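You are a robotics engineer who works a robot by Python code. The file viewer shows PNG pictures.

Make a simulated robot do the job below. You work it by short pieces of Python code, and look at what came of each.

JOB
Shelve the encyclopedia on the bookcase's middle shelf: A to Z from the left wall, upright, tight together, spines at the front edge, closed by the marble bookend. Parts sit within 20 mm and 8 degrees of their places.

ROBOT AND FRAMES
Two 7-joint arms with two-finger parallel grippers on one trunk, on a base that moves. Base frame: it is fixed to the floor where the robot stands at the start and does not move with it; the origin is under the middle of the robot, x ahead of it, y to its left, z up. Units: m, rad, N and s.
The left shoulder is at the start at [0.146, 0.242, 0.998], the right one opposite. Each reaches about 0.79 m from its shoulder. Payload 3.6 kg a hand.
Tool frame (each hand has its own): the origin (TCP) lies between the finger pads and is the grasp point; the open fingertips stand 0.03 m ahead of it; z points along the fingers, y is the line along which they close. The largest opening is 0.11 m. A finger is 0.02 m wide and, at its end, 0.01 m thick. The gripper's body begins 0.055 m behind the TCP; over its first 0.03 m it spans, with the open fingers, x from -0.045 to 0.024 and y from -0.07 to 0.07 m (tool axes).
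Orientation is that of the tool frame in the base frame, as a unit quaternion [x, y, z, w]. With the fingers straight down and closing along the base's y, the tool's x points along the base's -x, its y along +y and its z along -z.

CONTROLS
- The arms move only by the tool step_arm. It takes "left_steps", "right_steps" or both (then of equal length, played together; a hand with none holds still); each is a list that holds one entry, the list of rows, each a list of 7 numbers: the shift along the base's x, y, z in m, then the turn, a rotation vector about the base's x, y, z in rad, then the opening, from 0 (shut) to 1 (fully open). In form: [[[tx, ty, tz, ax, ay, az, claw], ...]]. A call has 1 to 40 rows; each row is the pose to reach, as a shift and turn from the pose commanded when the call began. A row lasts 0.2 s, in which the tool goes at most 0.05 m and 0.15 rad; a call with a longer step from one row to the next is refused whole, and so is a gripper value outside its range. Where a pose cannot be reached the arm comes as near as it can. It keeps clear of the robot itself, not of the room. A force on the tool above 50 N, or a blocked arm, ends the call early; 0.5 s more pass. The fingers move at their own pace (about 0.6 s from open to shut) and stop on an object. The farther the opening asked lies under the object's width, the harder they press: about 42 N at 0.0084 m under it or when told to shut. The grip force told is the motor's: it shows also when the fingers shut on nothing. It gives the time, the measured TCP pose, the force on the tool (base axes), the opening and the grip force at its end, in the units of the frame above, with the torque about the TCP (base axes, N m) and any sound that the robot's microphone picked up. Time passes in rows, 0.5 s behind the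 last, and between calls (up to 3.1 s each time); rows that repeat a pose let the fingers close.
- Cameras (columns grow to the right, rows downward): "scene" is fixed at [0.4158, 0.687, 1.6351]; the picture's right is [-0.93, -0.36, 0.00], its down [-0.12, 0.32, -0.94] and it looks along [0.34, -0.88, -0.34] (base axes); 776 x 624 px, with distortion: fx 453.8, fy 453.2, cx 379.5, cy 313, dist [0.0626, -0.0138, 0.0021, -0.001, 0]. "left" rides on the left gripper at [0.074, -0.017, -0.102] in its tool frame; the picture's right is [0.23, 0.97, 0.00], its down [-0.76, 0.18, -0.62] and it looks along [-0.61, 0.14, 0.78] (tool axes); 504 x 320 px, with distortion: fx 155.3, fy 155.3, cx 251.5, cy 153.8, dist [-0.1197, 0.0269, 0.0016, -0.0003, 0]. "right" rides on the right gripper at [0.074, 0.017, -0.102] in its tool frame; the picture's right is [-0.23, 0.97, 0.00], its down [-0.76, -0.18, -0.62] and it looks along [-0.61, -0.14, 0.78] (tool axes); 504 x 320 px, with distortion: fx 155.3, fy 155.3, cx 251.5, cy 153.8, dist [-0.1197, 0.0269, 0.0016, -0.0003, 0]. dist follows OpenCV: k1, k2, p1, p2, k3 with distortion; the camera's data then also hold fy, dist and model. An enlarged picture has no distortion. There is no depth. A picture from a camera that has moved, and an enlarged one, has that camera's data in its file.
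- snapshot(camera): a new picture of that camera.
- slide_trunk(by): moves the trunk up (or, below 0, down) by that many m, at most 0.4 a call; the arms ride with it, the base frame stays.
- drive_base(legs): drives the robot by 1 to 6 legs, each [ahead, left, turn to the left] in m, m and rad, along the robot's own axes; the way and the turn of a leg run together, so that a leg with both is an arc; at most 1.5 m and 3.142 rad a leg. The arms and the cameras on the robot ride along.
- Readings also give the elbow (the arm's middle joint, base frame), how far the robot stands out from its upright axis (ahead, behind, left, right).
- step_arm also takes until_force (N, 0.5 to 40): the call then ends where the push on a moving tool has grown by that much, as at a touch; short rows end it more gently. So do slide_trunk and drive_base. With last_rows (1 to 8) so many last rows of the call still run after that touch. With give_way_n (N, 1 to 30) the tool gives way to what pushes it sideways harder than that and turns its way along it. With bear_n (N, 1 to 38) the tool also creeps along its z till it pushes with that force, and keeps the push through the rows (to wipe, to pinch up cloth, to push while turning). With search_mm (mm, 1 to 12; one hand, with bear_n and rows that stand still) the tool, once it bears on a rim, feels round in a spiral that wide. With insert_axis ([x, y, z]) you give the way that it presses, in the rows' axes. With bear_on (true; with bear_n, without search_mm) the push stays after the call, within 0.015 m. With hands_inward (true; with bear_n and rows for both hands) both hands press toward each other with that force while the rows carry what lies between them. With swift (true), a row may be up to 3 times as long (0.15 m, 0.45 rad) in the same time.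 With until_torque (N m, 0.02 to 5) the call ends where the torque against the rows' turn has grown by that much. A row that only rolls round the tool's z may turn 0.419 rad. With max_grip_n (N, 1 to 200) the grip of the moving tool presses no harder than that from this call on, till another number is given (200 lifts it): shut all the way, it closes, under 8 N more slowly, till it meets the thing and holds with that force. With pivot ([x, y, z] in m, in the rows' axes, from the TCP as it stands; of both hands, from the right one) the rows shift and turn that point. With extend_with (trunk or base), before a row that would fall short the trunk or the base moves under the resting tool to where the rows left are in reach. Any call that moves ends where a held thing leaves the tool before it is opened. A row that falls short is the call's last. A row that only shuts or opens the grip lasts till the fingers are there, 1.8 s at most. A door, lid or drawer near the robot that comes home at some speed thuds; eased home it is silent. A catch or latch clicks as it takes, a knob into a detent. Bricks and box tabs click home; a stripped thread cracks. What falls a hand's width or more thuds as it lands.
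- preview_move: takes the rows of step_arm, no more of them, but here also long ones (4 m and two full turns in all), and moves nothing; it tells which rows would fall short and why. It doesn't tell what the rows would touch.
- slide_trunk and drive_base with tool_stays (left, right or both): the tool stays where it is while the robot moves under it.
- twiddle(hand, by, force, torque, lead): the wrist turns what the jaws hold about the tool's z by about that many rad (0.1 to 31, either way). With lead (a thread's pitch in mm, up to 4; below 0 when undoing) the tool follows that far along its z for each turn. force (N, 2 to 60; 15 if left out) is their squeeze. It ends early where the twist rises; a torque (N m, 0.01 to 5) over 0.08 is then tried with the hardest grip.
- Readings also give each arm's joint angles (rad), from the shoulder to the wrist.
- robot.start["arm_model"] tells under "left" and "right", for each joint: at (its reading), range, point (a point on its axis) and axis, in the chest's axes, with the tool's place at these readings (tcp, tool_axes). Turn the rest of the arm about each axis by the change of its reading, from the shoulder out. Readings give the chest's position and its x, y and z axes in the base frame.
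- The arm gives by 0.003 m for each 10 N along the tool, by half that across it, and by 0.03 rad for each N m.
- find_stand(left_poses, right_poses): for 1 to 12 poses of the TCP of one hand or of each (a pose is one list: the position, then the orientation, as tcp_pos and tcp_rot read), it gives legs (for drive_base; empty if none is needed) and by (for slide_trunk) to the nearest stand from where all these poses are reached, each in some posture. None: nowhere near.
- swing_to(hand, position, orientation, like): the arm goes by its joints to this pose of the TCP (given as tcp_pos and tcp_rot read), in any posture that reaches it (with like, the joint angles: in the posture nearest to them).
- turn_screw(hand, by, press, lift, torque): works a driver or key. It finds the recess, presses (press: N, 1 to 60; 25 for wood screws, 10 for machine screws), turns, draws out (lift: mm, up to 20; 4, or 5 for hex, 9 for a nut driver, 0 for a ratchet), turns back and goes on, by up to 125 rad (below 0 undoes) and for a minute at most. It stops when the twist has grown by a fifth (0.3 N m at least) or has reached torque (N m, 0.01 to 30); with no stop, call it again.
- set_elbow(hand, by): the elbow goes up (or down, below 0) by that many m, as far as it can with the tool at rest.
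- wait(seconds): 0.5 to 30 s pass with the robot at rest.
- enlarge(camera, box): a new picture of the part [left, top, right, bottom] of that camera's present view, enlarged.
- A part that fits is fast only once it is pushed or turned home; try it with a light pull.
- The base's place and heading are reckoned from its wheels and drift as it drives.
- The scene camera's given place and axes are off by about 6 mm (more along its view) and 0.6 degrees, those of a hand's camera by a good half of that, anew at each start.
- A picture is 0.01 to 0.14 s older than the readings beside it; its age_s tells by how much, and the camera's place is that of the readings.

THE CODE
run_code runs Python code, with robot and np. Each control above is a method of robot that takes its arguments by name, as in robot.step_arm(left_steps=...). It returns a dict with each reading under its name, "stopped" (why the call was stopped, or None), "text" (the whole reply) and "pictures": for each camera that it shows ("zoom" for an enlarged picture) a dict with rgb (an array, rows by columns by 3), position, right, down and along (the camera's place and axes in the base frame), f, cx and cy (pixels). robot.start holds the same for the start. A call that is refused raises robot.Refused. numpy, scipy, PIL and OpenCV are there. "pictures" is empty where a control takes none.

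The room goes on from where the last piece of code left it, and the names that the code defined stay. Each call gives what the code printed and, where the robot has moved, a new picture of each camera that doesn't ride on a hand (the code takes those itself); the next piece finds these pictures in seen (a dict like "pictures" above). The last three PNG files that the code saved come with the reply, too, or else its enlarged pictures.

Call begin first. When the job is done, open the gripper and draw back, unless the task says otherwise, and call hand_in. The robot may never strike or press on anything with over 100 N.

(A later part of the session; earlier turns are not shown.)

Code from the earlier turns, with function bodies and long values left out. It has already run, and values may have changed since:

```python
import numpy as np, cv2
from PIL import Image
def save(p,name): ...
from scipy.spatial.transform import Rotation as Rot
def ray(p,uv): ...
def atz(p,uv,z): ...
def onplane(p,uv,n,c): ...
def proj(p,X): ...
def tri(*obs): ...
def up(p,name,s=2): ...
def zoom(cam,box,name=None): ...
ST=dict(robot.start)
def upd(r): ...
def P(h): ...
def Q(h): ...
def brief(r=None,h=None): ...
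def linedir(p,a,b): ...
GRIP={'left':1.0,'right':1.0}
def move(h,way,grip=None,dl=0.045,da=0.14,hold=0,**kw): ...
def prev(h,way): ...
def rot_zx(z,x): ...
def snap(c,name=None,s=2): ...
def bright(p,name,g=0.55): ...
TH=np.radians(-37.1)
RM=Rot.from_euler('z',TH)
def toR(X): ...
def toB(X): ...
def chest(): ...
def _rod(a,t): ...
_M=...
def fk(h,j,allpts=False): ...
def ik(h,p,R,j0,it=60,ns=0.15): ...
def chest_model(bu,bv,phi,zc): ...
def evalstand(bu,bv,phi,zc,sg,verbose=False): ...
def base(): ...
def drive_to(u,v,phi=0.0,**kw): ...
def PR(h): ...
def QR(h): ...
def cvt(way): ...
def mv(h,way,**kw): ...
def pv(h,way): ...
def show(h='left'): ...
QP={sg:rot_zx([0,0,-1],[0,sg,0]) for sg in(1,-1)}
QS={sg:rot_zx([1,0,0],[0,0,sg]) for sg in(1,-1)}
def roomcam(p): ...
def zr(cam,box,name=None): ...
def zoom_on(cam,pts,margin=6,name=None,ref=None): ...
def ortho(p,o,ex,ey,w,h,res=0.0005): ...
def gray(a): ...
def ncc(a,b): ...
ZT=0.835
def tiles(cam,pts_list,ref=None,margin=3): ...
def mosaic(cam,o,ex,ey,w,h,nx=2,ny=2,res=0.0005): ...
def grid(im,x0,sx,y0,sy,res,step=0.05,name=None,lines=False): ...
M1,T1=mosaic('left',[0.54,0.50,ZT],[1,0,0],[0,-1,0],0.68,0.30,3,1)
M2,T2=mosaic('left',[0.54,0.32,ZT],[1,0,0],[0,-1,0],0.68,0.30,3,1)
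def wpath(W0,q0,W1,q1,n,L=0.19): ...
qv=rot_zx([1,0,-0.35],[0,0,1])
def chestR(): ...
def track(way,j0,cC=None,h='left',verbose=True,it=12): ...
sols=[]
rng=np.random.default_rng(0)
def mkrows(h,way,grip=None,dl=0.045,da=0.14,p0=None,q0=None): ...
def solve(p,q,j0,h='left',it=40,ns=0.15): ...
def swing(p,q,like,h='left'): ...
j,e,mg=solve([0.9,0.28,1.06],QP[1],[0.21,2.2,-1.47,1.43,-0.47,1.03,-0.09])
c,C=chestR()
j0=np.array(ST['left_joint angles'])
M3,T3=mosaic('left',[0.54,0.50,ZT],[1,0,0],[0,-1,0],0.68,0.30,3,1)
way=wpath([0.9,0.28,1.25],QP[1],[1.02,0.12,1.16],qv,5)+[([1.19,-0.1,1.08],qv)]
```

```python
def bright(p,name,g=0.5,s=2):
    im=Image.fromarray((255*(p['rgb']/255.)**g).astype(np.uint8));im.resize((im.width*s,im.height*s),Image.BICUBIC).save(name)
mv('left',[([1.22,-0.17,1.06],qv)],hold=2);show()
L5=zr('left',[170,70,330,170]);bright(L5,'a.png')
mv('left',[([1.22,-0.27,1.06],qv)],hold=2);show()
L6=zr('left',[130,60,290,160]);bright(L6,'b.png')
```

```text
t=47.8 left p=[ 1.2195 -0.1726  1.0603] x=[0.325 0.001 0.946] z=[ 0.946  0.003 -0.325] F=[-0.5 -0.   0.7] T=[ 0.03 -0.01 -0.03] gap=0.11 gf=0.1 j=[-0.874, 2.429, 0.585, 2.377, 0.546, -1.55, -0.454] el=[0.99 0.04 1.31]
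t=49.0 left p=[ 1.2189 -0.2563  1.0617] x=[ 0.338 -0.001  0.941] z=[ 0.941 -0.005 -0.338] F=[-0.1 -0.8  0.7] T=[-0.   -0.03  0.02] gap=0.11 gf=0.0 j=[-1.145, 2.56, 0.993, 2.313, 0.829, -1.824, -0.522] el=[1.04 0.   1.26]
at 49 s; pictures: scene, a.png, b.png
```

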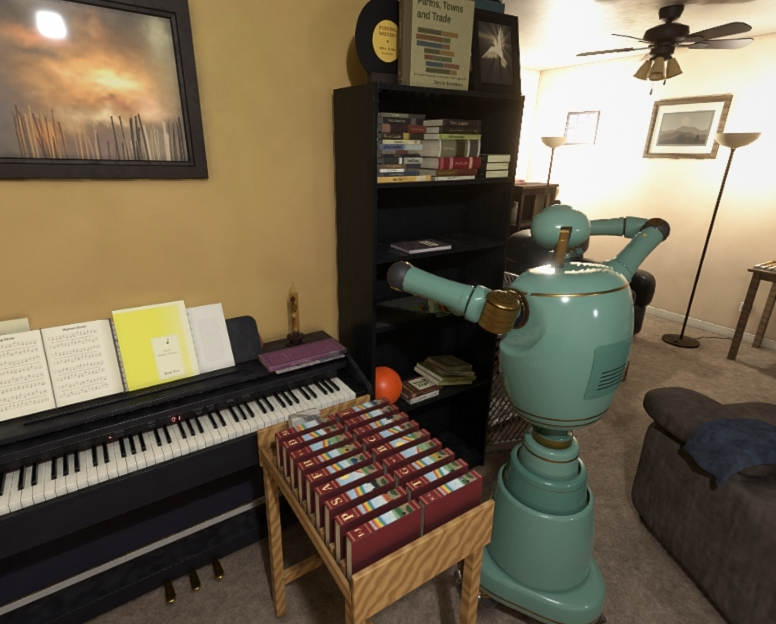

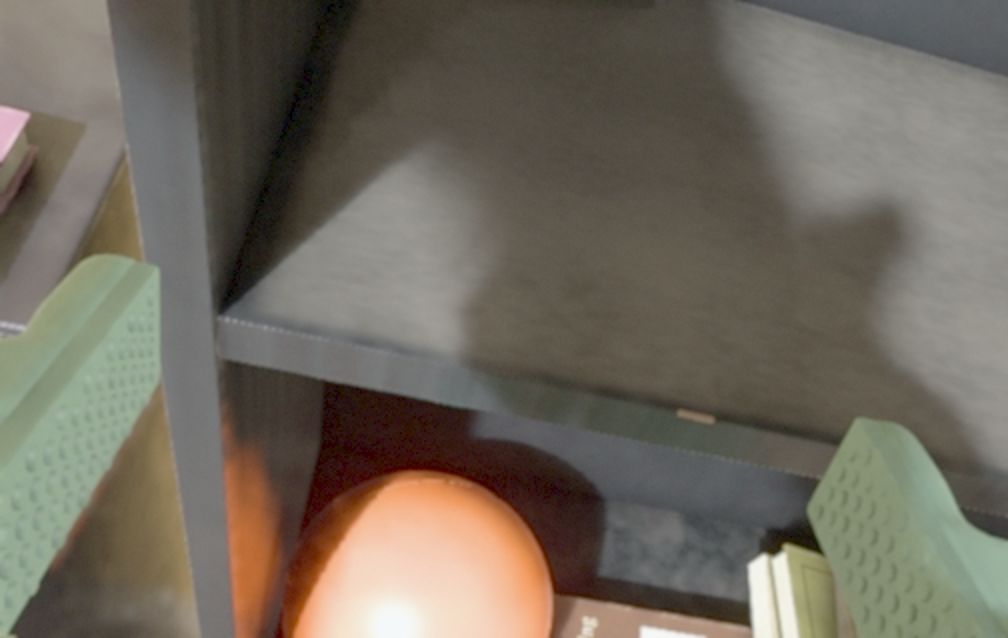

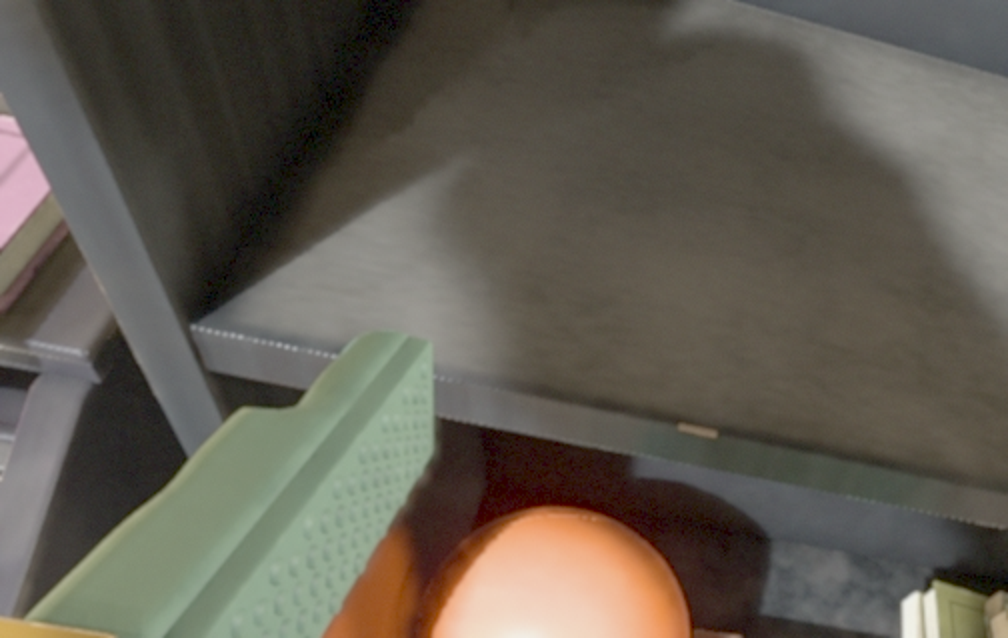

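```python
h2=lambda x,y:((x+0.5)/2-0.5,(y+0.5)/2-0.5)
print('corner',tri((L5,h2(218,316)),(L6,h2(191,325))))
print('corner low',tri((L5,h2(221,358)),(L6,h2(207,369))))
print('chip',tri((L5,h2(696,416)),(L6,h2(698,431))))
mv('left',[([1.22,-0.15,1.06],qv)]);show()
r=upd(robot.set_elbow(hand='left',by=-0.2));show()
```

```text
corner (array([ 1.3425, -0.0952,  0.9523]), [0.0004, 0.0004])
corner low (array([ 1.34  , -0.0959,  0.937 ]), [0.0006, 0.0006])
chip (array([ 1.3441, -0.2468,  0.9499]), [0.0002, 0.0002])
t=50.2 left p=[ 1.2217 -0.1513  1.0599] x=[ 0.327 -0.002  0.945] z=[ 0.945 -0.    -0.327] F=[ 0.  -0.7  0.7] T=[-0.   -0.01  0.02] gap=0.11 gf=0.1 j=[-0.904, 2.258, 0.653, 2.382, 0.489, -1.468, -0.641] el=[0.97 0.08 1.28]
t=51.3 left p=[ 1.2207 -0.1508  1.0594] x=[ 0.33  -0.001  0.944] z=[ 0.944  0.007 -0.33 ] F=[ 0.6 -0.6  0.5] T=[-0.04 -0.02 -0.01] gap=0.11 gf=0.0 j=[-1.175, 2.128, 0.955, 2.37, 0.49, -1.489, -0.85] el=[0.96 0.1  1.23]
at 51 s; pictures: scene
```

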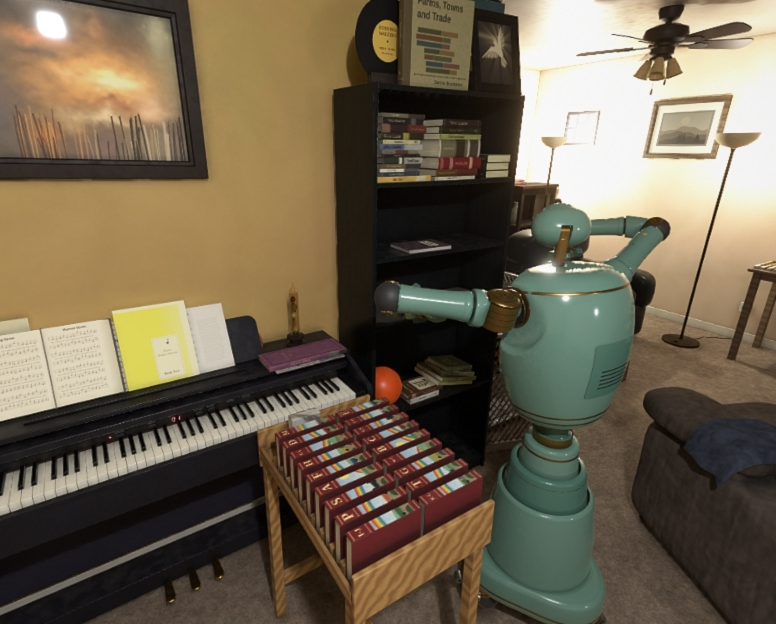

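```python
def J(h='left'): return np.array(ST[h+'_joint angles'])
def sweep(j0,j1,book=False,n=9,h='left',pr=True):
    c,C=chestR();out=[]
    for s in np.linspace(0,1,n):
        p,R,pts,_=fk(h,j0+(j1-j0)*s,True);p=C@p+c;R=C@R
        loc=[[x,y,z] for x in(-.095,.095) for y in(-.015,.015) for z in(0,.145)] if book else [[0,y,0.03] for y in(-.07,.07)]
        cs=p+np.array(loc)@R.T;out.append(cs)
        if pr: print(p.round(3),'umax',cs[:,0].max().round(3),'zmin',cs[:,2].min().round(3),'el',(C@pts[3]+c).round(2))
    return np.array(out)
j,e,mg=solve([1.22,-0.13,1.06],QS[1],[0.9,1.0,-1.1,2.1,-0.3,-1.1,-1.1],ns=0.02);print(j,e,mg)
sweep(J(),j);
```

```text
[ 0.796   1.104  -1.1003  2.3164 -0.1585 -1.3187 -1.1839] 1.7772239894833365e-16 0.19685516972148775
[ 1.22  -0.149  1.06 ] umax 1.249 zmin 1.05 el [0.95 0.1  1.23]
[ 1.222 -0.072  1.082] umax 1.259 zmin 1.067 el [0.91 0.13 1.25]
[ 1.211 -0.007  1.095] umax 1.256 zmin 1.078 el [0.86 0.14 1.25]
[1.195 0.037 1.095] umax 1.245 zmin 1.079 el [0.83 0.16 1.23]
[1.183 0.056 1.082] umax 1.236 zmin 1.069 el [0.8  0.16 1.2 ]
[1.182 0.046 1.064] umax 1.234 zmin 1.055 el [0.8  0.16 1.16]
[1.192 0.008 1.05 ] umax 1.241 zmin 1.045 el [0.81 0.15 1.12]
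[ 1.208 -0.053  1.048] umax 1.249 zmin 1.045 el [0.84 0.14 1.09]
[ 1.22 -0.13  1.06] umax 1.25 zmin 1.06 el [0.88 0.12 1.08]
at 51 s; pictures: none, as the robot has not moved
```

```python
swing([1.22,-0.13,1.06],QS[1],j);show()
mv('left',[([1.295,-0.15,0.944],QS[1],0.0)],hold=2,max_grip_n=30);show()
r=mv('left',[([1.325,-0.15,0.944],QS[1])],dl=0.0015,until_force=3);show()
T_a=(PR('left'),toR(ST['left_wrist_force']))
mv('left',[([1.295,-0.15,0.944],QS[1]),([1.295,-0.35,0.944],QS[1])],hold=1);show()
r=mv('left',[([1.325,-0.35,0.944],QS[1])],dl=0.0015,until_force=3);show()
T_b=(PR('left'),toR(ST['left_wrist_force']))
mv('left',[([1.28,-0.35,0.944],QS[1])]);show()
```

```text
t=54.9 left p=[ 1.2202 -0.1293  1.0592] x=[-0.004 -0.     1.   ] z=[1.    0.001 0.004] F=[0.6 0.2 0.7] T=[0.01 0.02 0.02] gap=0.11 gf=0.1 j=[0.771, 1.103, -1.065, 2.327, -0.157, -1.314, -1.201] el=[0.88 0.12 1.07]
t=56.6 left p=[ 1.2946 -0.1517  0.9446] x=[ 0.005 -0.001  1.   ] z=[ 1.    -0.    -0.005] F=[ 0.1 -0.5  0. ] T=[ 0.03 -0.02  0.03] gap=0.0612 gf=0.1 j=[0.747, 0.812, -1.157, 1.815, -0.511, -1.093, -1.072] el=[0.91 0.06 1.01]
STOPPED: stopped in row 15 (left hand): the force on the tool changed by as much as was asked; the commanded pose now lies on the row's line, as far along as the tool got
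t=60.1 left p=[ 1.3126 -0.1481  0.9437] x=[-0.002  0.001  1.   ] z=[1.    0.001 0.002] F=[-0.7  0.8  0.1] T=[ 0.02 -0.06  0.05] gap=0.0 gf=8.4 j=[0.78, 0.784, -1.154, 1.744, -0.524, -1.044, -1.068] el=[0.93 0.05 1.01]
t=62.0 left p=[ 1.2962 -0.3506  0.944 ] x=[ 0.004 -0.     1.   ] z=[ 1.    -0.008 -0.004] F=[ 0.3  0.3 -0.1] T=[-0.02  0.01 -0.01] gap=0.0 gf=8.2 j=[0.78, 0.258, -1.203, 1.59, -0.487, -1.333, -1.243] el=[ 0.96 -0.1   0.95]
STOPPED: stopped in row 15 (left hand): the force on the tool changed by as much as was asked; the commanded pose now lies on the row's line, as far along as the tool got
t=65.4 left p=[ 1.3128 -0.3514  0.9432] x=[ 0.002 -0.001  1.   ] z=[ 1.     0.001 -0.002] F=[-1.2  0.5  0.7] T=[-0.04 -0.01  0.02] gap=0.0 gf=8.0 j=[0.812, 0.234, -1.197, 1.517, -0.492, -1.297, -1.23] el=[ 0.97 -0.1   0.96]
t=66.1 left p=[ 1.2799 -0.3508  0.9451] x=[ 0.008 -0.     1.   ] z=[ 1.    -0.    -0.008] F=[1.1 0.1 0. ] T=[ 0.   -0.02  0.02] gap=0.0 gf=8.2 j=[0.742, 0.269, -1.194, 1.648, -0.492, -1.368, -1.26] el=[ 0.96 -0.09  0.95]
at 66 s; pictures: scene
```

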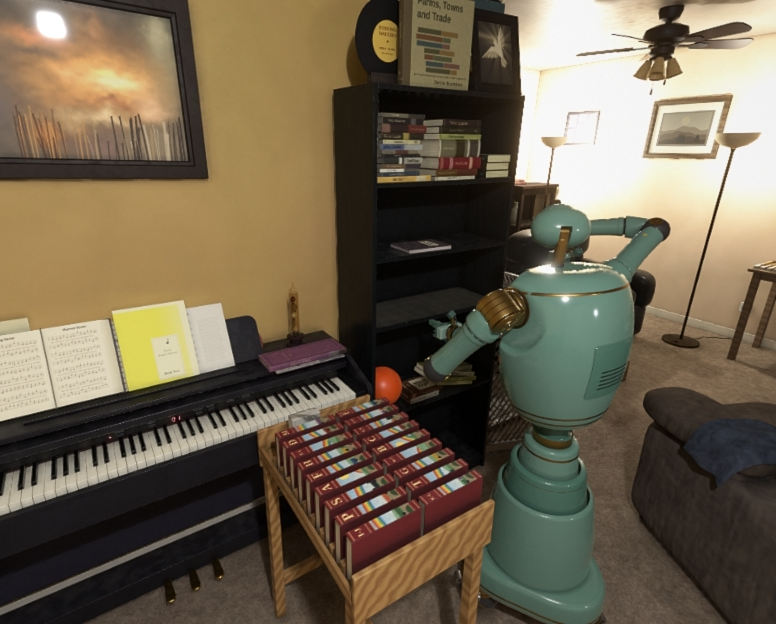

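```python
UF=1.3428;ZS=0.952;VW=-0.0955
mv('left',[([1.23,-0.30,1.05],QS[1])],hold=2);show()
def gam(im,g=0.55): return (255*(im/255.)**g).astype(np.uint8)
M4,T4=mosaic('left',[UF,-0.05,1.02],[0,-1,0],[0,0,-1],0.66,0.12,4,1)
grid(gam(M4),-0.05,-1,1.02,-1,0.0005,name='a.png')
L7=roomcam(snap('left'));bright(L7,'b.png')
show('right')
```

```text
t=67.2 left p=[ 1.2294 -0.3001  1.0493] x=[-0.013  0.002  1.   ] z=[ 1.    -0.003  0.013] F=[-0.7 -0.2  0.1] T=[ 0.01  0.03 -0.02] gap=0.0 gf=8.7 j=[0.719, 0.442, -1.059, 2.143, -0.232, -1.564, -1.501] el=[ 0.95 -0.04  0.96]
t=67.2 right p=[ 1.0368 -0.7697  1.15  ] x=[-1.    -0.008 -0.002] z=[ 0.002  0.001 -1.   ] F=[ 0.2 -0.1 -0.8] T=[ 0.    0.   -0.02] gap=0.1101 gf=0.0 j=[0.304, 2.101, 0.061, 2.194, 2.674, -1.749, 1.096] el=[ 0.78 -0.9   1.36]
at 67 s; pictures: scene, a.png, b.png
```

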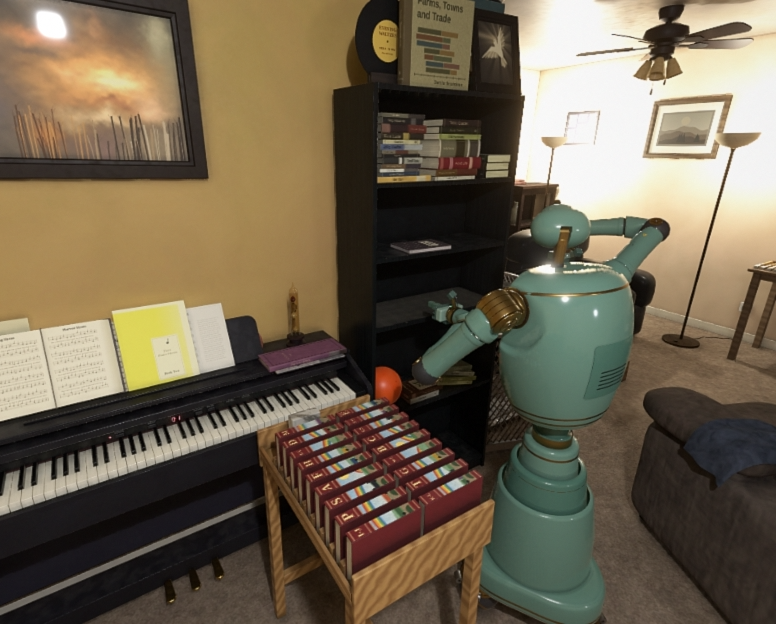

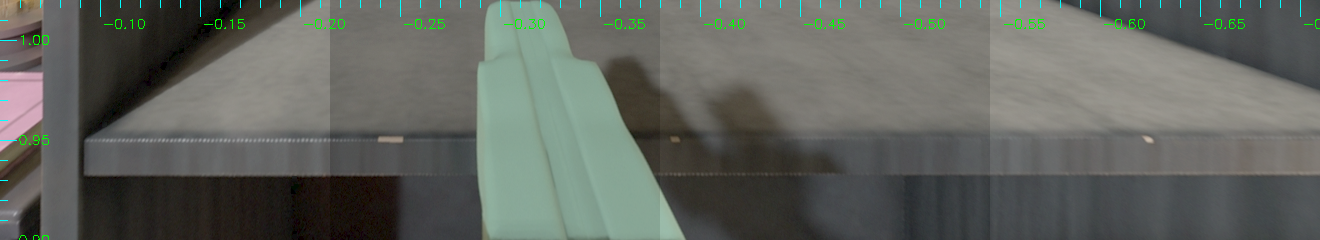

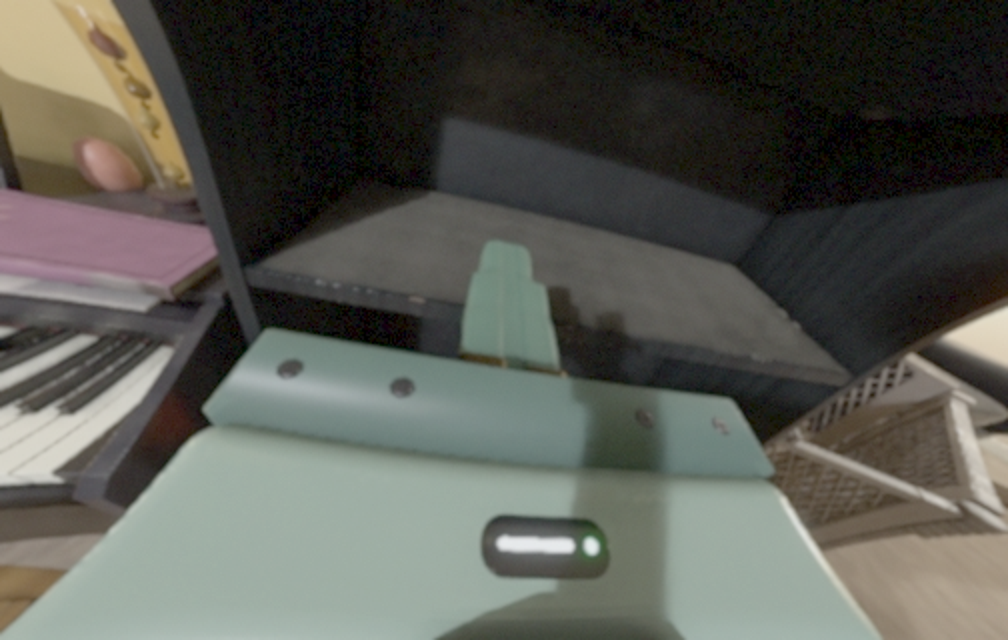

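```python
# odom -> room transform, corrected by sight
XF={'R':Rot.from_euler('z',-TH),'t':np.zeros(3)}
def toRp(X): return XF['R'].apply(X)+XF['t']
def toBp(X): return XF['R'].inv().apply(np.array(X,float)-XF['t'])
def toR(X): return XF['R'].apply(X)      # vectors
def toB(X): return XF['R'].inv().apply(X)
def correct(du,dv,dth,c):
    """true = Rz(dth)(seen-c)+c+(du,dv)"""
    D=Rot.from_euler('z',dth);c=np.array([c[0],c[1],0.])
    XF['R']=D*XF['R'];XF['t']=D.apply(XF['t']-c)+c+np.array([du,dv,0])
def PR(h='left'): return toRp(P(h))
def QR(h='left'): return XF['R']*Q(h)
def cvt(way): return [(None if w[0] is None else toBp(w[0]),None if w[1] is None else XF['R'].inv()*w[1],*w[2:]) for w in way]
def chestR():
    c,C=chest();return toRp(c),XF['R'].as_matrix()@C
def base():
    x,y,h=ST['robot x, y, heading'];p=toRp([x,y,0]);return np.array([p[0],p[1],h+XF['R'].as_rotvec()[2]])
def swing(p,q,like,h='left'):
    r=upd(robot.swing_to(hand=h,position=[float(x) for x in toBp(p)],orientation=[float(x) for x in (XF['R'].inv()*q).as_quat()],like=[float(x) for x in like]))
    if r['stopped']: print('STOPPED',r['stopped'])
    return r
def roomcam(p,cam=None):
    p=dict(p);p['position']=toRp(np.array(p['position'],float))
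    for k in('right','down','along'): p[k]=toR(np.array(p[k],float))
    if cam=='left':
        yt=0.97*p['right']+0.18*p['down']+0.14*p['along'];xt=0.23*p['right']-0.76*p['down']-0.61*p['along']
        p['position']=p['position']+0.0014*yt-0.001*xt
    return p
def zr(cam,box,name=None): return roomcam(zoom(cam,box,name),cam)
def sn(cam): return roomcam(snap(cam),cam)
def zoom_on(cam,pts,margin=6,name=None,ref=None):
    ref=sn(cam) if ref is None else ref
    uv=proj(ref,pts);lo=uv.min(0)-margin;hi=uv.max(0)+margin
    H,W=ref['rgb'].shape[:2]
    return zr(cam,[max(0,lo[0]),max(0,lo[1]),min(W,hi[0]),min(H,hi[1])],name)
def mosaic(cam,o,ex,ey,w,h,nx=2,ny=2,res=0.0005):
    o=np.array(o,float);ex=np.array(ex,float);ey=np.array(ey,float)
    ref=sn(cam);out=ortho(ref,o,ex,ey,w,h,res);ts=[]
    for i in range(nx):
        for j in range(ny):
            c=[o+ex*w*(i+a)/nx+ey*h*(j+b)/ny for a in(0,.5,1) for b in(0,.5,1)]
            try: t=zoom_on(cam,c,3,ref=ref)
            except Exception as e: continue
            ts.append(t)
            im=ortho(t,o,ex,ey,w,h,res);H,W=im.shape[:2]
            sl=(slice(H*j//ny,H*(j+1)//ny),slice(W*i//nx,W*(i+1)//nx))
            m=im[sl].sum(2)>0;m=cv2.erode(m.astype(np.uint8),np.ones((5,5)))>0
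            out[sl][m]=im[sl][m]
    return out,ts
ROWL=['I-J','P','S','A','F','H','U-V','D','M'];ROWR=['K-L','T','G','W-Z','B','C','Q-R','N-O','E']
ORDER=['A','B','C','D','E','F','G','H','I-J','K-L','M','N-O','P','Q-R','S','T','U-V','W-Z']
TPL={};POS={}
def edges(prof,c,half=30,win=8):
    d=np.gradient(cv2.GaussianBlur(prof.astype(np.float32)[None],(0,0),1.0)[0])
    def pk(x,s):
        x=int(round(x));w=s*d[x-win:x+win+1];i=int(np.argmax(w));i=min(max(i,1),len(w)-2)
        return x-win+i+0.5*(w[i-1]-w[i+1])/(w[i-1]-2*w[i]+w[i+1])
    return pk(c-half,1),pk(c+half,-1)
for row,M,v0,vc,du,dv in((ROWL,M1,0.50,0.3395,-0.0016,0.0013),(ROWR,M2,0.32,0.139,-0.003,0.0015)):
    for i,n in enumerate(row):
        cx=(0.611+0.0542*i-0.54)/0.0005;cy=(v0-vc)/0.0005
        a,b=edges(gray(M)[int(cy)-60:int(cy)+100].mean(0),cx);cx=(a+b)/2
        g=M[:,int(cx)-15:int(cx)+15,1].mean(1).astype(np.float32);g=cv2.GaussianBlur(g[None],(0,0),1.5)[0]
        y1=int(cy)-186+np.argmax(g[int(cy)-186:int(cy)-168]);y2=int(cy)+168+np.argmax(g[int(cy)+168:int(cy)+186]);cy=(y1+y2)/2
        TPL[n]=cv2.getRectSubPix(M,(61,381),(float(cx),float(cy)))
        POS[n]=np.array([0.54+cx*0.0005+du,v0-cy*0.0005+dv])
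        print(n,POS[n],round((b-a)*0.5,1),y2-y1)
Image.fromarray(np.hstack([TPL[n] for n in ORDER])).save('a.png')
drive_to(0.62,-0.385);print(base())
b=base();qo=rot_zx([0.45,0.9,0],[0,0,1]);po=np.array([b[0]+0.46,b[1]-0.27,1.12])
for k in range(14):
    j,e,mg=solve(po,qo,rng.uniform(_M['right']['lo'],_M['right']['hi']),h='right',it=70)
    if e<1e-3: print(j.round(2),round(mg,2))
```

```text
I-J [0.6091 0.3413] 29.4 352
P [0.6628 0.3393] 30.0 346
S [0.7168 0.3411] 30.0 353
A [0.771  0.3406] 30.2 353
F [0.8251 0.3406] 30.3 353
H [0.8794 0.3403] 30.5 354
U-V [0.9338 0.3403] 30.2 354
D [0.9881 0.3403] 30.2 354
M [1.0425 0.3401] 29.9 355
K-L [0.609  0.1408] 29.5 353
T [0.6627 0.1405] 30.0 354
G [0.7167 0.1403] 30.1 353
W-Z [0.7709 0.1403] 30.2 353
B [0.8252 0.14  ] 30.3 354
C [0.8795 0.14  ] 30.4 354
Q-R [0.934  0.1398] 30.2 355
N-O [0.9883 0.1398] 30.1 355
E [1.0426 0.1395] 29.9 354
[ 0.6145 -0.3823  0.0015]
[ 0.2   0.92  0.14  2.03  2.49 -1.04  2.42] 0.37
[ 0.17  1.04  0.07  2.03 -1.02  0.92 -1.36] 0.49
[ 0.21  0.87  0.17  2.03 -1.28  1.09 -1.25] 0.49
[-0.4   2.09 -0.06  2.03 -1.87 -1.09  0.83] 0.48
[-0.4   2.09 -0.06  2.03 -1.87 -1.09  0.83] 0.48
[ 1.51  1.51 -1.63  2.03 -2.76 -0.72  1.37] 0.1
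[ 0.2   0.92  0.14  2.03  2.49 -1.04  2.42] 0.37
[ 0.6   0.04  0.66  2.03  2.42 -2.37 -2.96] 0.04
[ 0.2   0.92  0.14  2.03  2.49 -1.04  2.42] 0.37
[ 1.51  1.51 -1.62  2.03 -2.76 -0.72  1.37] 0.1
at 69 s; pictures: scene, a.png
```

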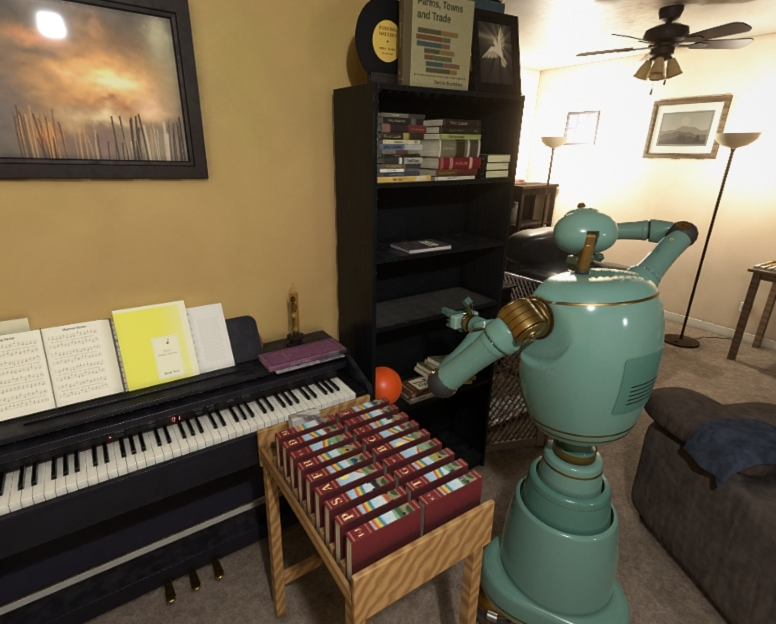

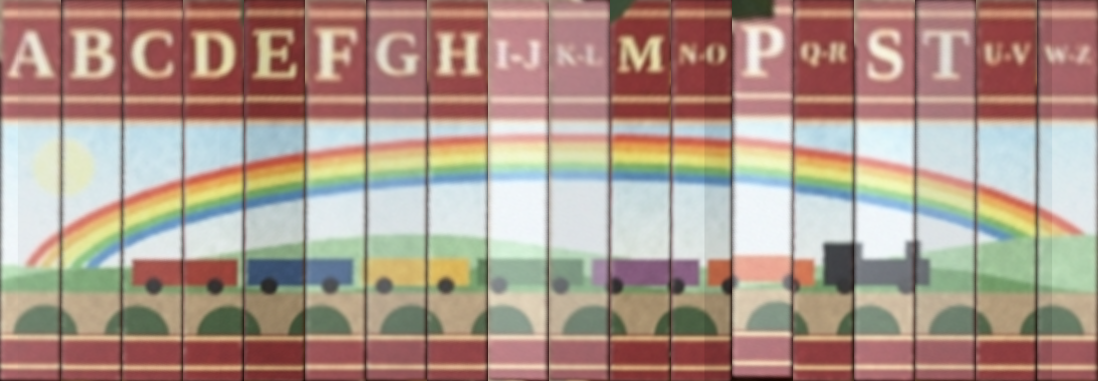

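```python
cx=(0.661-0.54)/0.0005;a,b_=edges(gray(M3)[260:420].mean(0),cx);cx=(a+b_)/2
g=M3[:,int(cx)-15:int(cx)+15,1].mean(1).astype(np.float32);g=cv2.GaussianBlur(g[None],(0,0),1.5)[0];cy=316
y1=cy-186+np.argmax(g[cy-186:cy-168]);y2=cy+168+np.argmax(g[cy+168:cy+186]);print(y1,y2)
TPL['P']=cv2.getRectSubPix(M3,(61,381),(float(cx),float((y1+y2)/2)));POS['P'][1]=0.3412
jr=np.array([0.2,0.92,0.14,2.03,2.49,-1.04,2.42])
sweep(J('right'),jr,h='right')
swing(po,qo,jr,h='right');show('right')
R2=sn('right');bright(R2,'a.png',0.7)
JP=np.array([0.21,2.1,-1.47,1.43,-0.47,1.03,-0.09]);JS=np.array([0.8,1.1,-1.1,2.2,-0.3,-1.2,-1.2])
jA,e,mg=solve([0.771,0.34,1.02],QP[1],JP,ns=0.02);print(jA,e,mg)
jS,e,mg=solve([1.18,-0.115,1.055],QS[1],JS,ns=0.02);print(jS,e,mg)
sweep(jA,jS,True,13);print();sweep(J(),jA);
```

```text
138 492
[ 0.946 -0.765  1.151] umax 0.947 zmin 1.121 el [ 0.69 -0.9   1.36]
[ 0.963 -0.744  1.136] umax 0.978 zmin 1.092 el [ 0.7  -0.92  1.32]
[ 0.98  -0.723  1.126] umax 1.009 zmin 1.07 el [ 0.7  -0.93  1.27]
[ 0.996 -0.704  1.12 ] umax 1.039 zmin 1.057 el [ 0.71 -0.94  1.23]
[ 1.012 -0.686  1.117] umax 1.066 zmin 1.054 el [ 0.72 -0.94  1.18]
[ 1.028 -0.672  1.117] umax 1.091 zmin 1.06 el [ 0.72 -0.93  1.14]
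[ 1.043 -0.661  1.119] umax 1.114 zmin 1.075 el [ 0.72 -0.92  1.09]
[ 1.059 -0.655  1.121] umax 1.133 zmin 1.096 el [ 0.73 -0.9   1.05]
[ 1.074 -0.651  1.121] umax 1.15 zmin 1.12 el [ 0.73 -0.88  1.01]
t=73.3 right p=[ 1.0746 -0.6523  1.1196] x=[0.002 0.004 1.   ] z=[ 0.446  0.895 -0.004] F=[ 0.6 -0.2  0.3] T=[-0.01  0.04 -0.03] gap=0.1101 gf=0.0 j=[-0.496, 2.487, -0.278, 2.03, 0.843, 1.573, 3.016] el=[ 0.85 -0.82  1.38]
[ 0.1493  2.2566 -1.302   1.4259 -0.5613  1.0189  0.0911] 3.5571561302006606e-16 0.3090072293987629
[ 0.8417  1.0557 -1.0687  2.1585 -0.1673 -1.1763 -1.2303] 7.850462293418876e-17 0.3547877082258002
[0.771 0.34  1.02 ] umax 0.786 zmin 0.875 el [0.69 0.11 1.37]
[0.801 0.323 0.967] umax 0.851 zmin 0.82 el [0.69 0.13 1.35]
[0.839 0.298 0.922] umax 0.921 zmin 0.771 el [0.68 0.14 1.32]
[0.883 0.266 0.886] umax 0.994 zmin 0.731 el [0.68 0.15 1.29]
[0.93  0.228 0.863] umax 1.065 zmin 0.703 el [0.68 0.16 1.26]
[0.979 0.186 0.851] umax 1.132 zmin 0.688 el [0.69 0.17 1.23]
[1.026 0.14  0.852] umax 1.192 zmin 0.689 el [0.7  0.17 1.2 ]
[1.069 0.094 0.864] umax 1.242 zmin 0.705 el [0.71 0.17 1.17]
[1.107 0.047 0.888] umax 1.281 zmin 0.735 el [0.73 0.16 1.15]
[1.138 0.001 0.921] umax 1.309 zmin 0.778 el [0.75 0.15 1.12]
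[ 1.161 -0.042  0.961] umax 1.326 zmin 0.832 el [0.77 0.14 1.1 ]
[ 1.175 -0.081  1.006] umax 1.331 zmin 0.894 el [0.79 0.13 1.09]
[ 1.18  -0.115  1.055] umax 1.325 zmin 0.96 el [0.81 0.11 1.07]

[ 1.144 -0.296  1.05 ] umax 1.174 zmin 1.05 el [ 0.86 -0.04  0.96]
[ 1.154 -0.246  0.958] umax 1.19 zmin 0.947 el [0.83 0.03 0.98]
[ 1.14  -0.172  0.873] umax 1.175 zmin 0.847 el [0.79 0.08 1.01]
[ 1.1   -0.079  0.806] umax 1.126 zmin 0.767 el [0.76 0.12 1.05]
[1.039 0.026 0.771] umax 1.072 zmin 0.72 el [0.73 0.15 1.11]
[0.965 0.132 0.776] umax 1.012 zmin 0.721 el [0.7  0.17 1.18]
[0.888 0.227 0.822] umax 0.948 zmin 0.771 el [0.69 0.16 1.24]
[0.82  0.299 0.907] umax 0.889 zmin 0.866 el [0.69 0.15 1.31]
[0.771 0.34  1.02 ] umax 0.841 zmin 0.99 el [0.69 0.11 1.37]
at 73 s; pictures: scene, a.png
```

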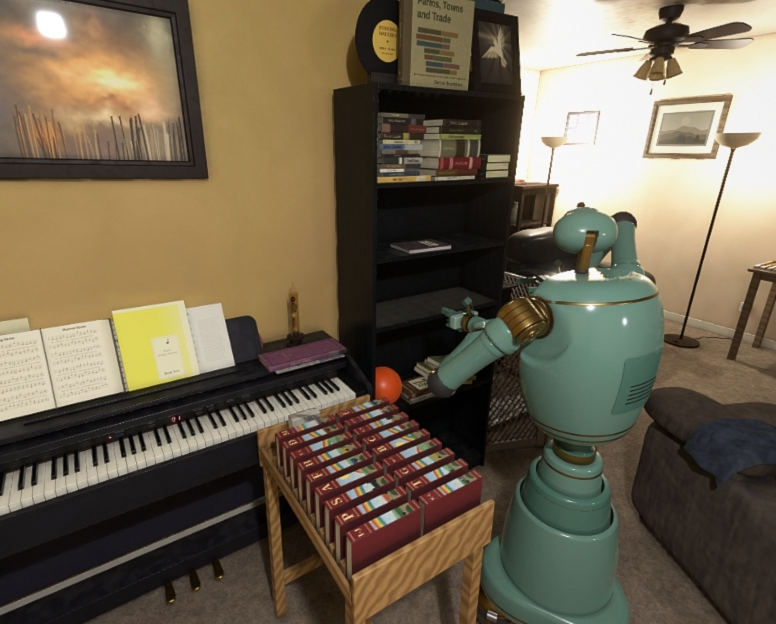

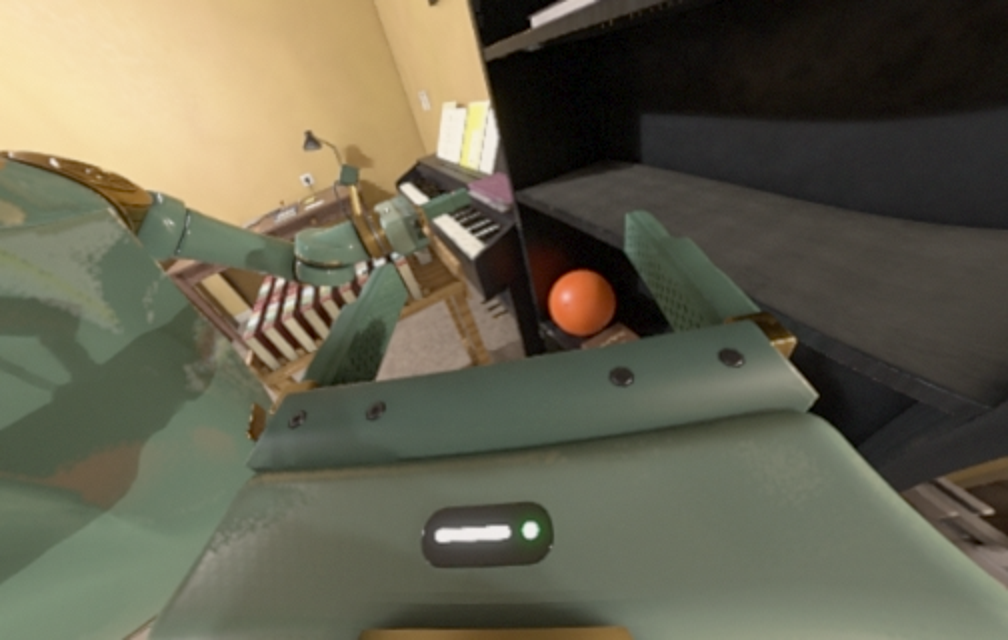

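```python
WM=np.array([0.96,0.13,1.16])
way=[([1.16,-0.1,1.07],QS[1],0.5),(WM+[0.19,0,0],QS[1])]
way2=wpath(WM,QS[1],[0.771,0.34,1.23],QP[1],6)
print(pv('left',way+way2+[([0.771,0.34,0.835],QP[1])]))
mv('left',way);show()
mv('left',way2[:3]);show()
mv('left',way2[3:]);show()
```

```text
every row is in reach
t=76.6 left p=[1.1497 0.1304 1.158 ] x=[-0.002 -0.002  1.   ] z=[ 1.    -0.002  0.002] F=[0.4 0.4 0.4] T=[ 0.01 -0.01  0.03] gap=0.0552 gf=0.2 j=[0.71, 1.761, -0.84, 1.941, -0.717, -0.436, -0.541] el=[0.69 0.16 1.24]
t=79.0 left p=[0.99   0.2979 1.0717] x=[0.329 0.667 0.669] z=[ 0.67   0.335 -0.663] F=[ 0.1 -0.2 -0.8] T=[-0.01 -0.04 -0.01] gap=0.0552 gf=0.0 j=[0.333, 2.25, -0.998, 1.806, -0.07, -0.002, -0.344] el=[0.67 0.11 1.37]
t=81.3 left p=[0.7737 0.3398 1.039 ] x=[-0.001  1.    -0.008] z=[-0.002 -0.008 -1.   ] F=[ 0.   0.  -0.4] T=[ 0.01 -0.   -0.02] gap=0.0552 gf=0.1 j=[-0.127, 2.34, -1.332, 1.417, -0.171, 1.058, -0.187] el=[0.75 0.1  1.39]
at 81 s; pictures: scene
```

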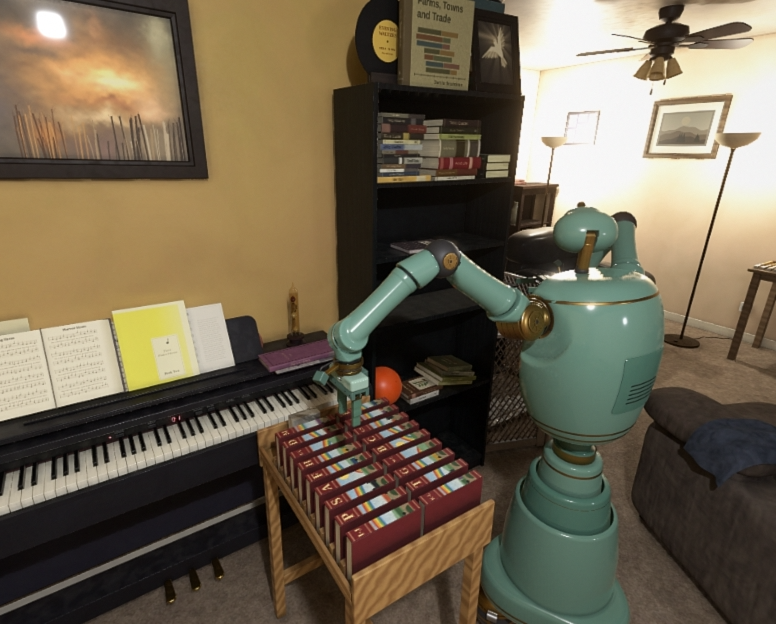

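```python
def hp(im):
    im=im.astype(np.float32);return cv2.GaussianBlur(im,(0,0),1.0)-cv2.GaussianBlur(im,(0,0),12)
def padT(n,l=True,r=True,m=6):
    t=TPL[n];return cv2.copyMakeBorder(t,0,0,m if l else 0,m if r else 0,cv2.BORDER_CONSTANT,value=(45,18,20))
def match(im,t,angs=np.arange(-2.5,2.51,0.25)):
    H,W=im.shape[:2];c=((W-1)/2,(H-1)/2);res=[];th=hp(t)
    for a in angs:
        Mx=cv2.getRotationMatrix2D(c,float(a),1.0)
        r=cv2.matchTemplate(hp(cv2.warpAffine(im,Mx,(W,H),borderMode=cv2.BORDER_REPLICATE)),th,cv2.TM_CCOEFF_NORMED)
        _,s,_,(x,y)=cv2.minMaxLoc(r);dx=dy=0
        if 0<x<r.shape[1]-1: dx=0.5*(r[y,x-1]-r[y,x+1])/(r[y,x-1]-2*r[y,x]+r[y,x+1])
        if 0<y<r.shape[0]-1: dy=0.5*(r[y-1,x]-r[y+1,x])/(r[y-1,x]-2*r[y,x]+r[y+1,x])
        pc=cv2.invertAffineTransform(Mx)@np.array([x+dx+(t.shape[1]-1)/2,y+dy+(t.shape[0]-1)/2,1])
        res.append((s,a,pc))
    i=int(np.argmax([r[0] for r in res]));s,a,pc=res[i]
    if 0<i<len(res)-1:
        s0,s1=res[i-1][0],res[i+1][0];a+=0.5*(s0-s1)/(s0-2*s+s1)*(angs[1]-angs[0])
    return s,a,pc
def locate(n,name=None):
    u,v=POS[n];o=np.array([u-0.045,v+0.125,ZT])
    p=zoom_on('left',[[u+a,v+b,ZT] for a in(-.045,.045) for b in(-.125,.125)],2)
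    im=ortho(p,o,[1,0,0],[0,-1,0],0.09,0.25)
    s,a,pc=match(im,padT(n,m=4))
    seen_=np.array([o[0]+pc[0]*0.0005,o[1]-pc[1]*0.0005]);th=-np.radians(a)
    if name:
        im2=im.copy();R2_=np.array([[np.cos(th),np.sin(th)],[-np.sin(th),np.cos(th)]])
        cv2.polylines(im2,[np.round(pc+np.array([[-30,-190],[30,-190],[30,190],[-30,190]])@R2_.T).astype(np.int32)],True,(0,255,0),1);Image.fromarray(im2).save(name)
    return s,seen_,th
mv('left',[([0.771,0.345,0.97],QP[1],0.55)],hold=2);show()
s,sv,th=locate('A','a.png');print(s,sv,np.degrees(th),POS['A'])
print(locate('F'),POS['F'],locate('S'),POS['S'])
```

```text
t=82.3 left p=[0.7694 0.3437 0.9703] x=[-0.001  1.    -0.001] z=[ 0.002 -0.001 -1.   ] F=[-0.6  0.7  0.7] T=[-0.01 -0.01 -0.03] gap=0.0601 gf=0.0 j=[-0.166, 2.192, -1.278, 1.4, -0.143, 0.89, -0.127] el=[0.74 0.12 1.35]
0.8308302164077759 [0.7706 0.3391] -0.21702679593640856 [0.771  0.3406]
(0.7874665856361389, array([0.825 , 0.3392]), np.float64(-0.0038229824942609507)) [0.8251 0.3406] (0.7354179620742798, array([0.7162, 0.3397]), np.float64(0.000700298555281214)) [0.7168 0.3411]
at 82 s; pictures: scene, a.png
```

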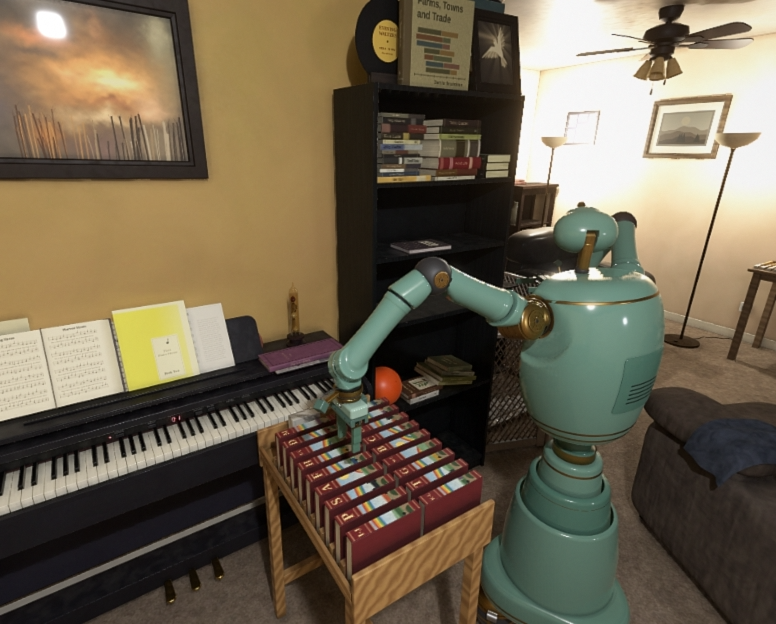

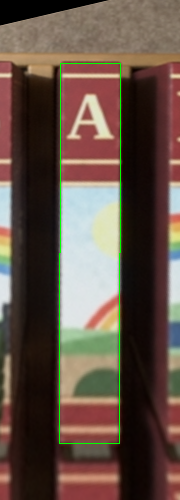

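```python
def err(p,q,h='left'): return (PR(h)-np.array(p))*1000,(QR(h)*q.inv()).as_rotvec()*1000
def fine(p,q,h='left',tol=0.8,rtol=4,n=3,pr=False,gain=0.8):
    for i in range(n):
        e,r=err(p,q,h)
        if pr: print('  err',e.round(1),r.round(1))
        if np.abs(e).max()<tol and np.abs(r).max()<rtol: break
        mv(h,[(PR(h)-gain*e/1000,Rot.from_rotvec(-gain*r/1000)*QR(h))],hold=1)
    return err(p,q,h)
G40=0.040/0.11
pA=np.array([sv[0],sv[1],0.875])
mv('left',[(pA,QP[1],G40)],hold=2,max_grip_n=200);show()
print(fine(pA,QP[1],pr=True,n=5))
L8=sn('left');up(L8,'a.png')
L9=zr('left',[180,10,330,190],'b.png')
```

```text
t=83.7 left p=[0.771 0.341 0.875] x=[-0.001  1.    -0.001] z=[ 0.002 -0.001 -1.   ] F=[ 0.3 -0.3 -0.1] T=[-0.02  0.01  0.  ] gap=0.0401 gf=0.0 j=[-0.304, 1.991, -1.129, 1.33, -0.124, 0.719, -0.059] el=[0.75 0.15 1.28]
  err [0.4 1.9 0. ] [-0.9 -1.8  1.3]
  err [ 0.1 -0.2 -0.2] [ 3.6  2.7 -4.9]
  err [ 0.2 -0.1 -0.2] [ 3.6  2.7 -4.9]
  err [-0.1 -0.5  0.1] [ 0.  -4.5  1.3]
  err [-0.  -0.4  0.1] [ 0.  -4.5  1.3]
(array([-0.1502,  0.1243, -0.3   ]), array([0.8819, 6.2629, 1.3327]))
at 87 s; pictures: scene, a.png, b.png
```

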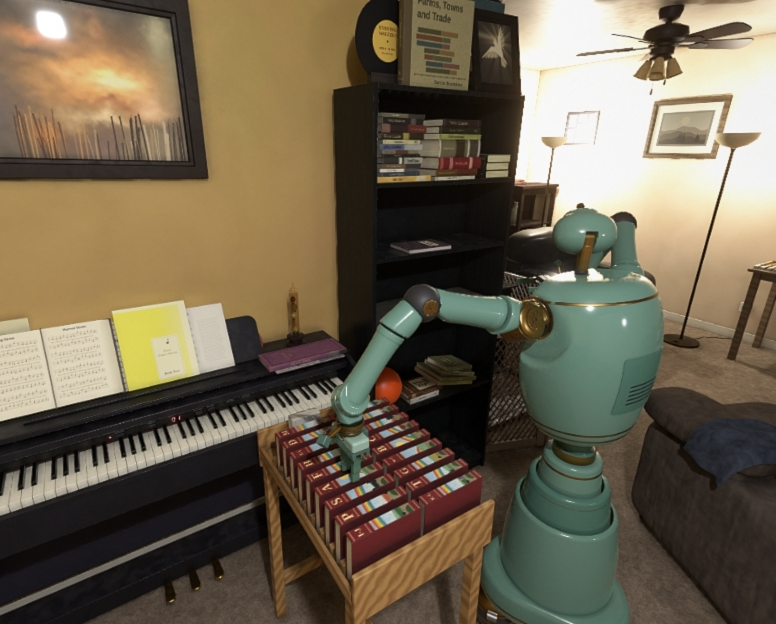

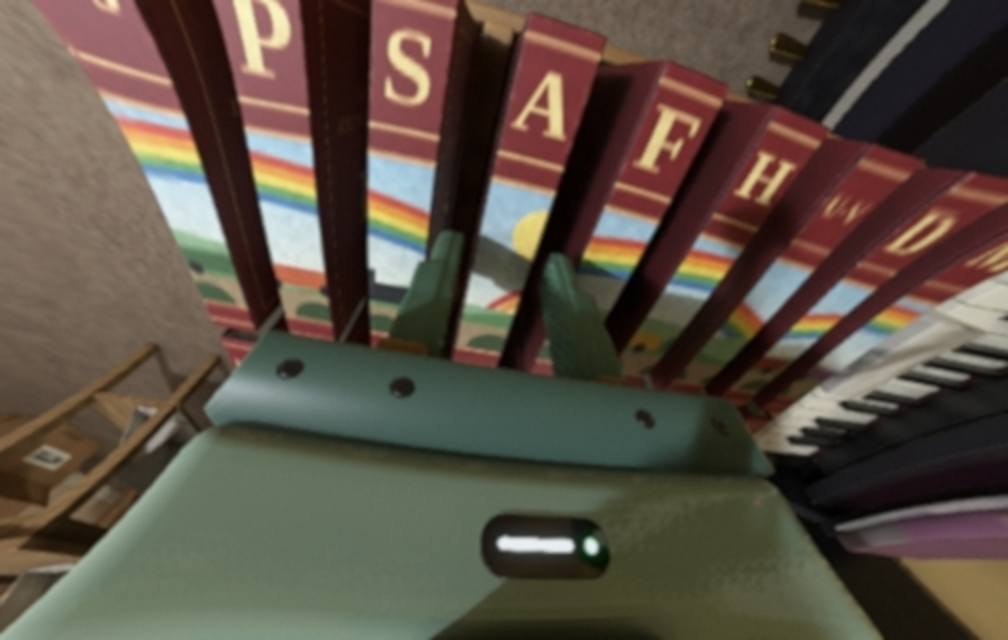

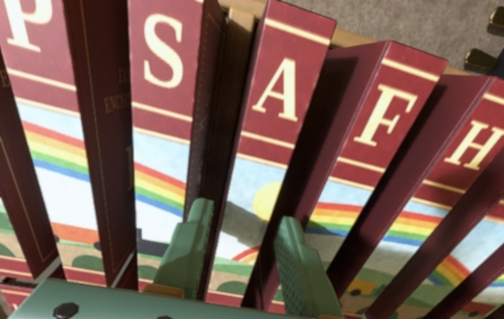

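```python
EST={}
def Pm(h): return np.array(ST[h+'_tcp_pos'],float)
def Qm(h): return Rot.from_quat(ST[h+'_tcp_rot'])
def P(h): return EST[h][0] if h in EST else Pm(h)
def Q(h): return EST[h][1] if h in EST else Qm(h)
def upd(r):
    EST.clear()
    for k,v in r.items():
        if k!='pictures': ST[k]=v
    return r
def move(h,way,grip=None,dl=0.045,da=0.14,hold=0,quiet=False,**kw):
    rows=mkrows(h,way,grip,dl,da);rows+=[rows[-1]]*hold
    assert len(rows)<=40,len(rows)
    p0,q0=P(h),Q(h)
    r=upd(robot.step_arm(**{h+'_steps':[rows]},**kw));GRIP[h]=rows[-1][6]
    pp=p0+np.array(rows[-1][:3]);qq=Rot.from_rotvec(rows[-1][3:6])*q0
    dp=Pm(h)-pp;dq=(Qm(h)*qq.inv()).as_rotvec()
    gp=1 if (r['stopped'] or np.linalg.norm(dp)>0.0035) else 0.4
    gq=1 if np.linalg.norm(dq)>0.018 else 0.3
    EST[h]=(pp+gp*dp,Rot.from_rotvec(gq*dq)*qq)
    if r['stopped'] and not quiet: print('STOPPED:',r['stopped'])
    if not r['stopped'] and np.linalg.norm(dp)>0.006: print('SHORT by',toR(dp).round(4),r['text'][:200])
    return r
pg=np.array([sv[0],sv[1],0.835])
r=mv('left',[(pg,QP[1])],dl=0.005,until_force=5);show()
if not r['stopped']:
    mv('left',[(None,None,0.0)],hold=3);show()
    mv('left',[(pg+[0,0,0.03],QP[1])],dl=0.01,hold=3);show()
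L9=zr('left',[180,10,330,190],'b.png')
```

```text
t=88.7 left p=[0.7708 0.3394 0.8353] x=[-0.001  1.    -0.002] z=[ 0.001 -0.002 -1.   ] F=[-0.8  0.2 -1. ] T=[ 0.01 -0.01  0.01] gap=0.0401 gf=0.1 j=[-0.387, 1.885, -1.016, 1.255, -0.182, 0.684, -0.003] el=[0.74 0.16 1.25]
t=89.9 left p=[0.771  0.3394 0.8353] x=[-0.002  1.    -0.002] z=[ 0.    -0.002 -1.   ] F=[-0.5 -1.   0. ] T=[0.38 0.03 0.04] gap=0.0299 gf=42.4 j=[-0.391, 1.885, -1.012, 1.258, -0.183, 0.679, 0.002] el=[0.74 0.16 1.25]
t=91.2 left p=[0.7704 0.3395 0.865 ] x=[-0.001  1.    -0.002] z=[ 0.001 -0.002 -1.   ] F=[-0.5  0.3 -4.7] T=[ 0.01 -0.03  0.01] gap=0.0299 gf=41.8 j=[-0.316, 1.965, -1.11, 1.316, -0.136, 0.71, -0.047] el=[0.74 0.15 1.28]
at 91 s; pictures: scene, b.png
```

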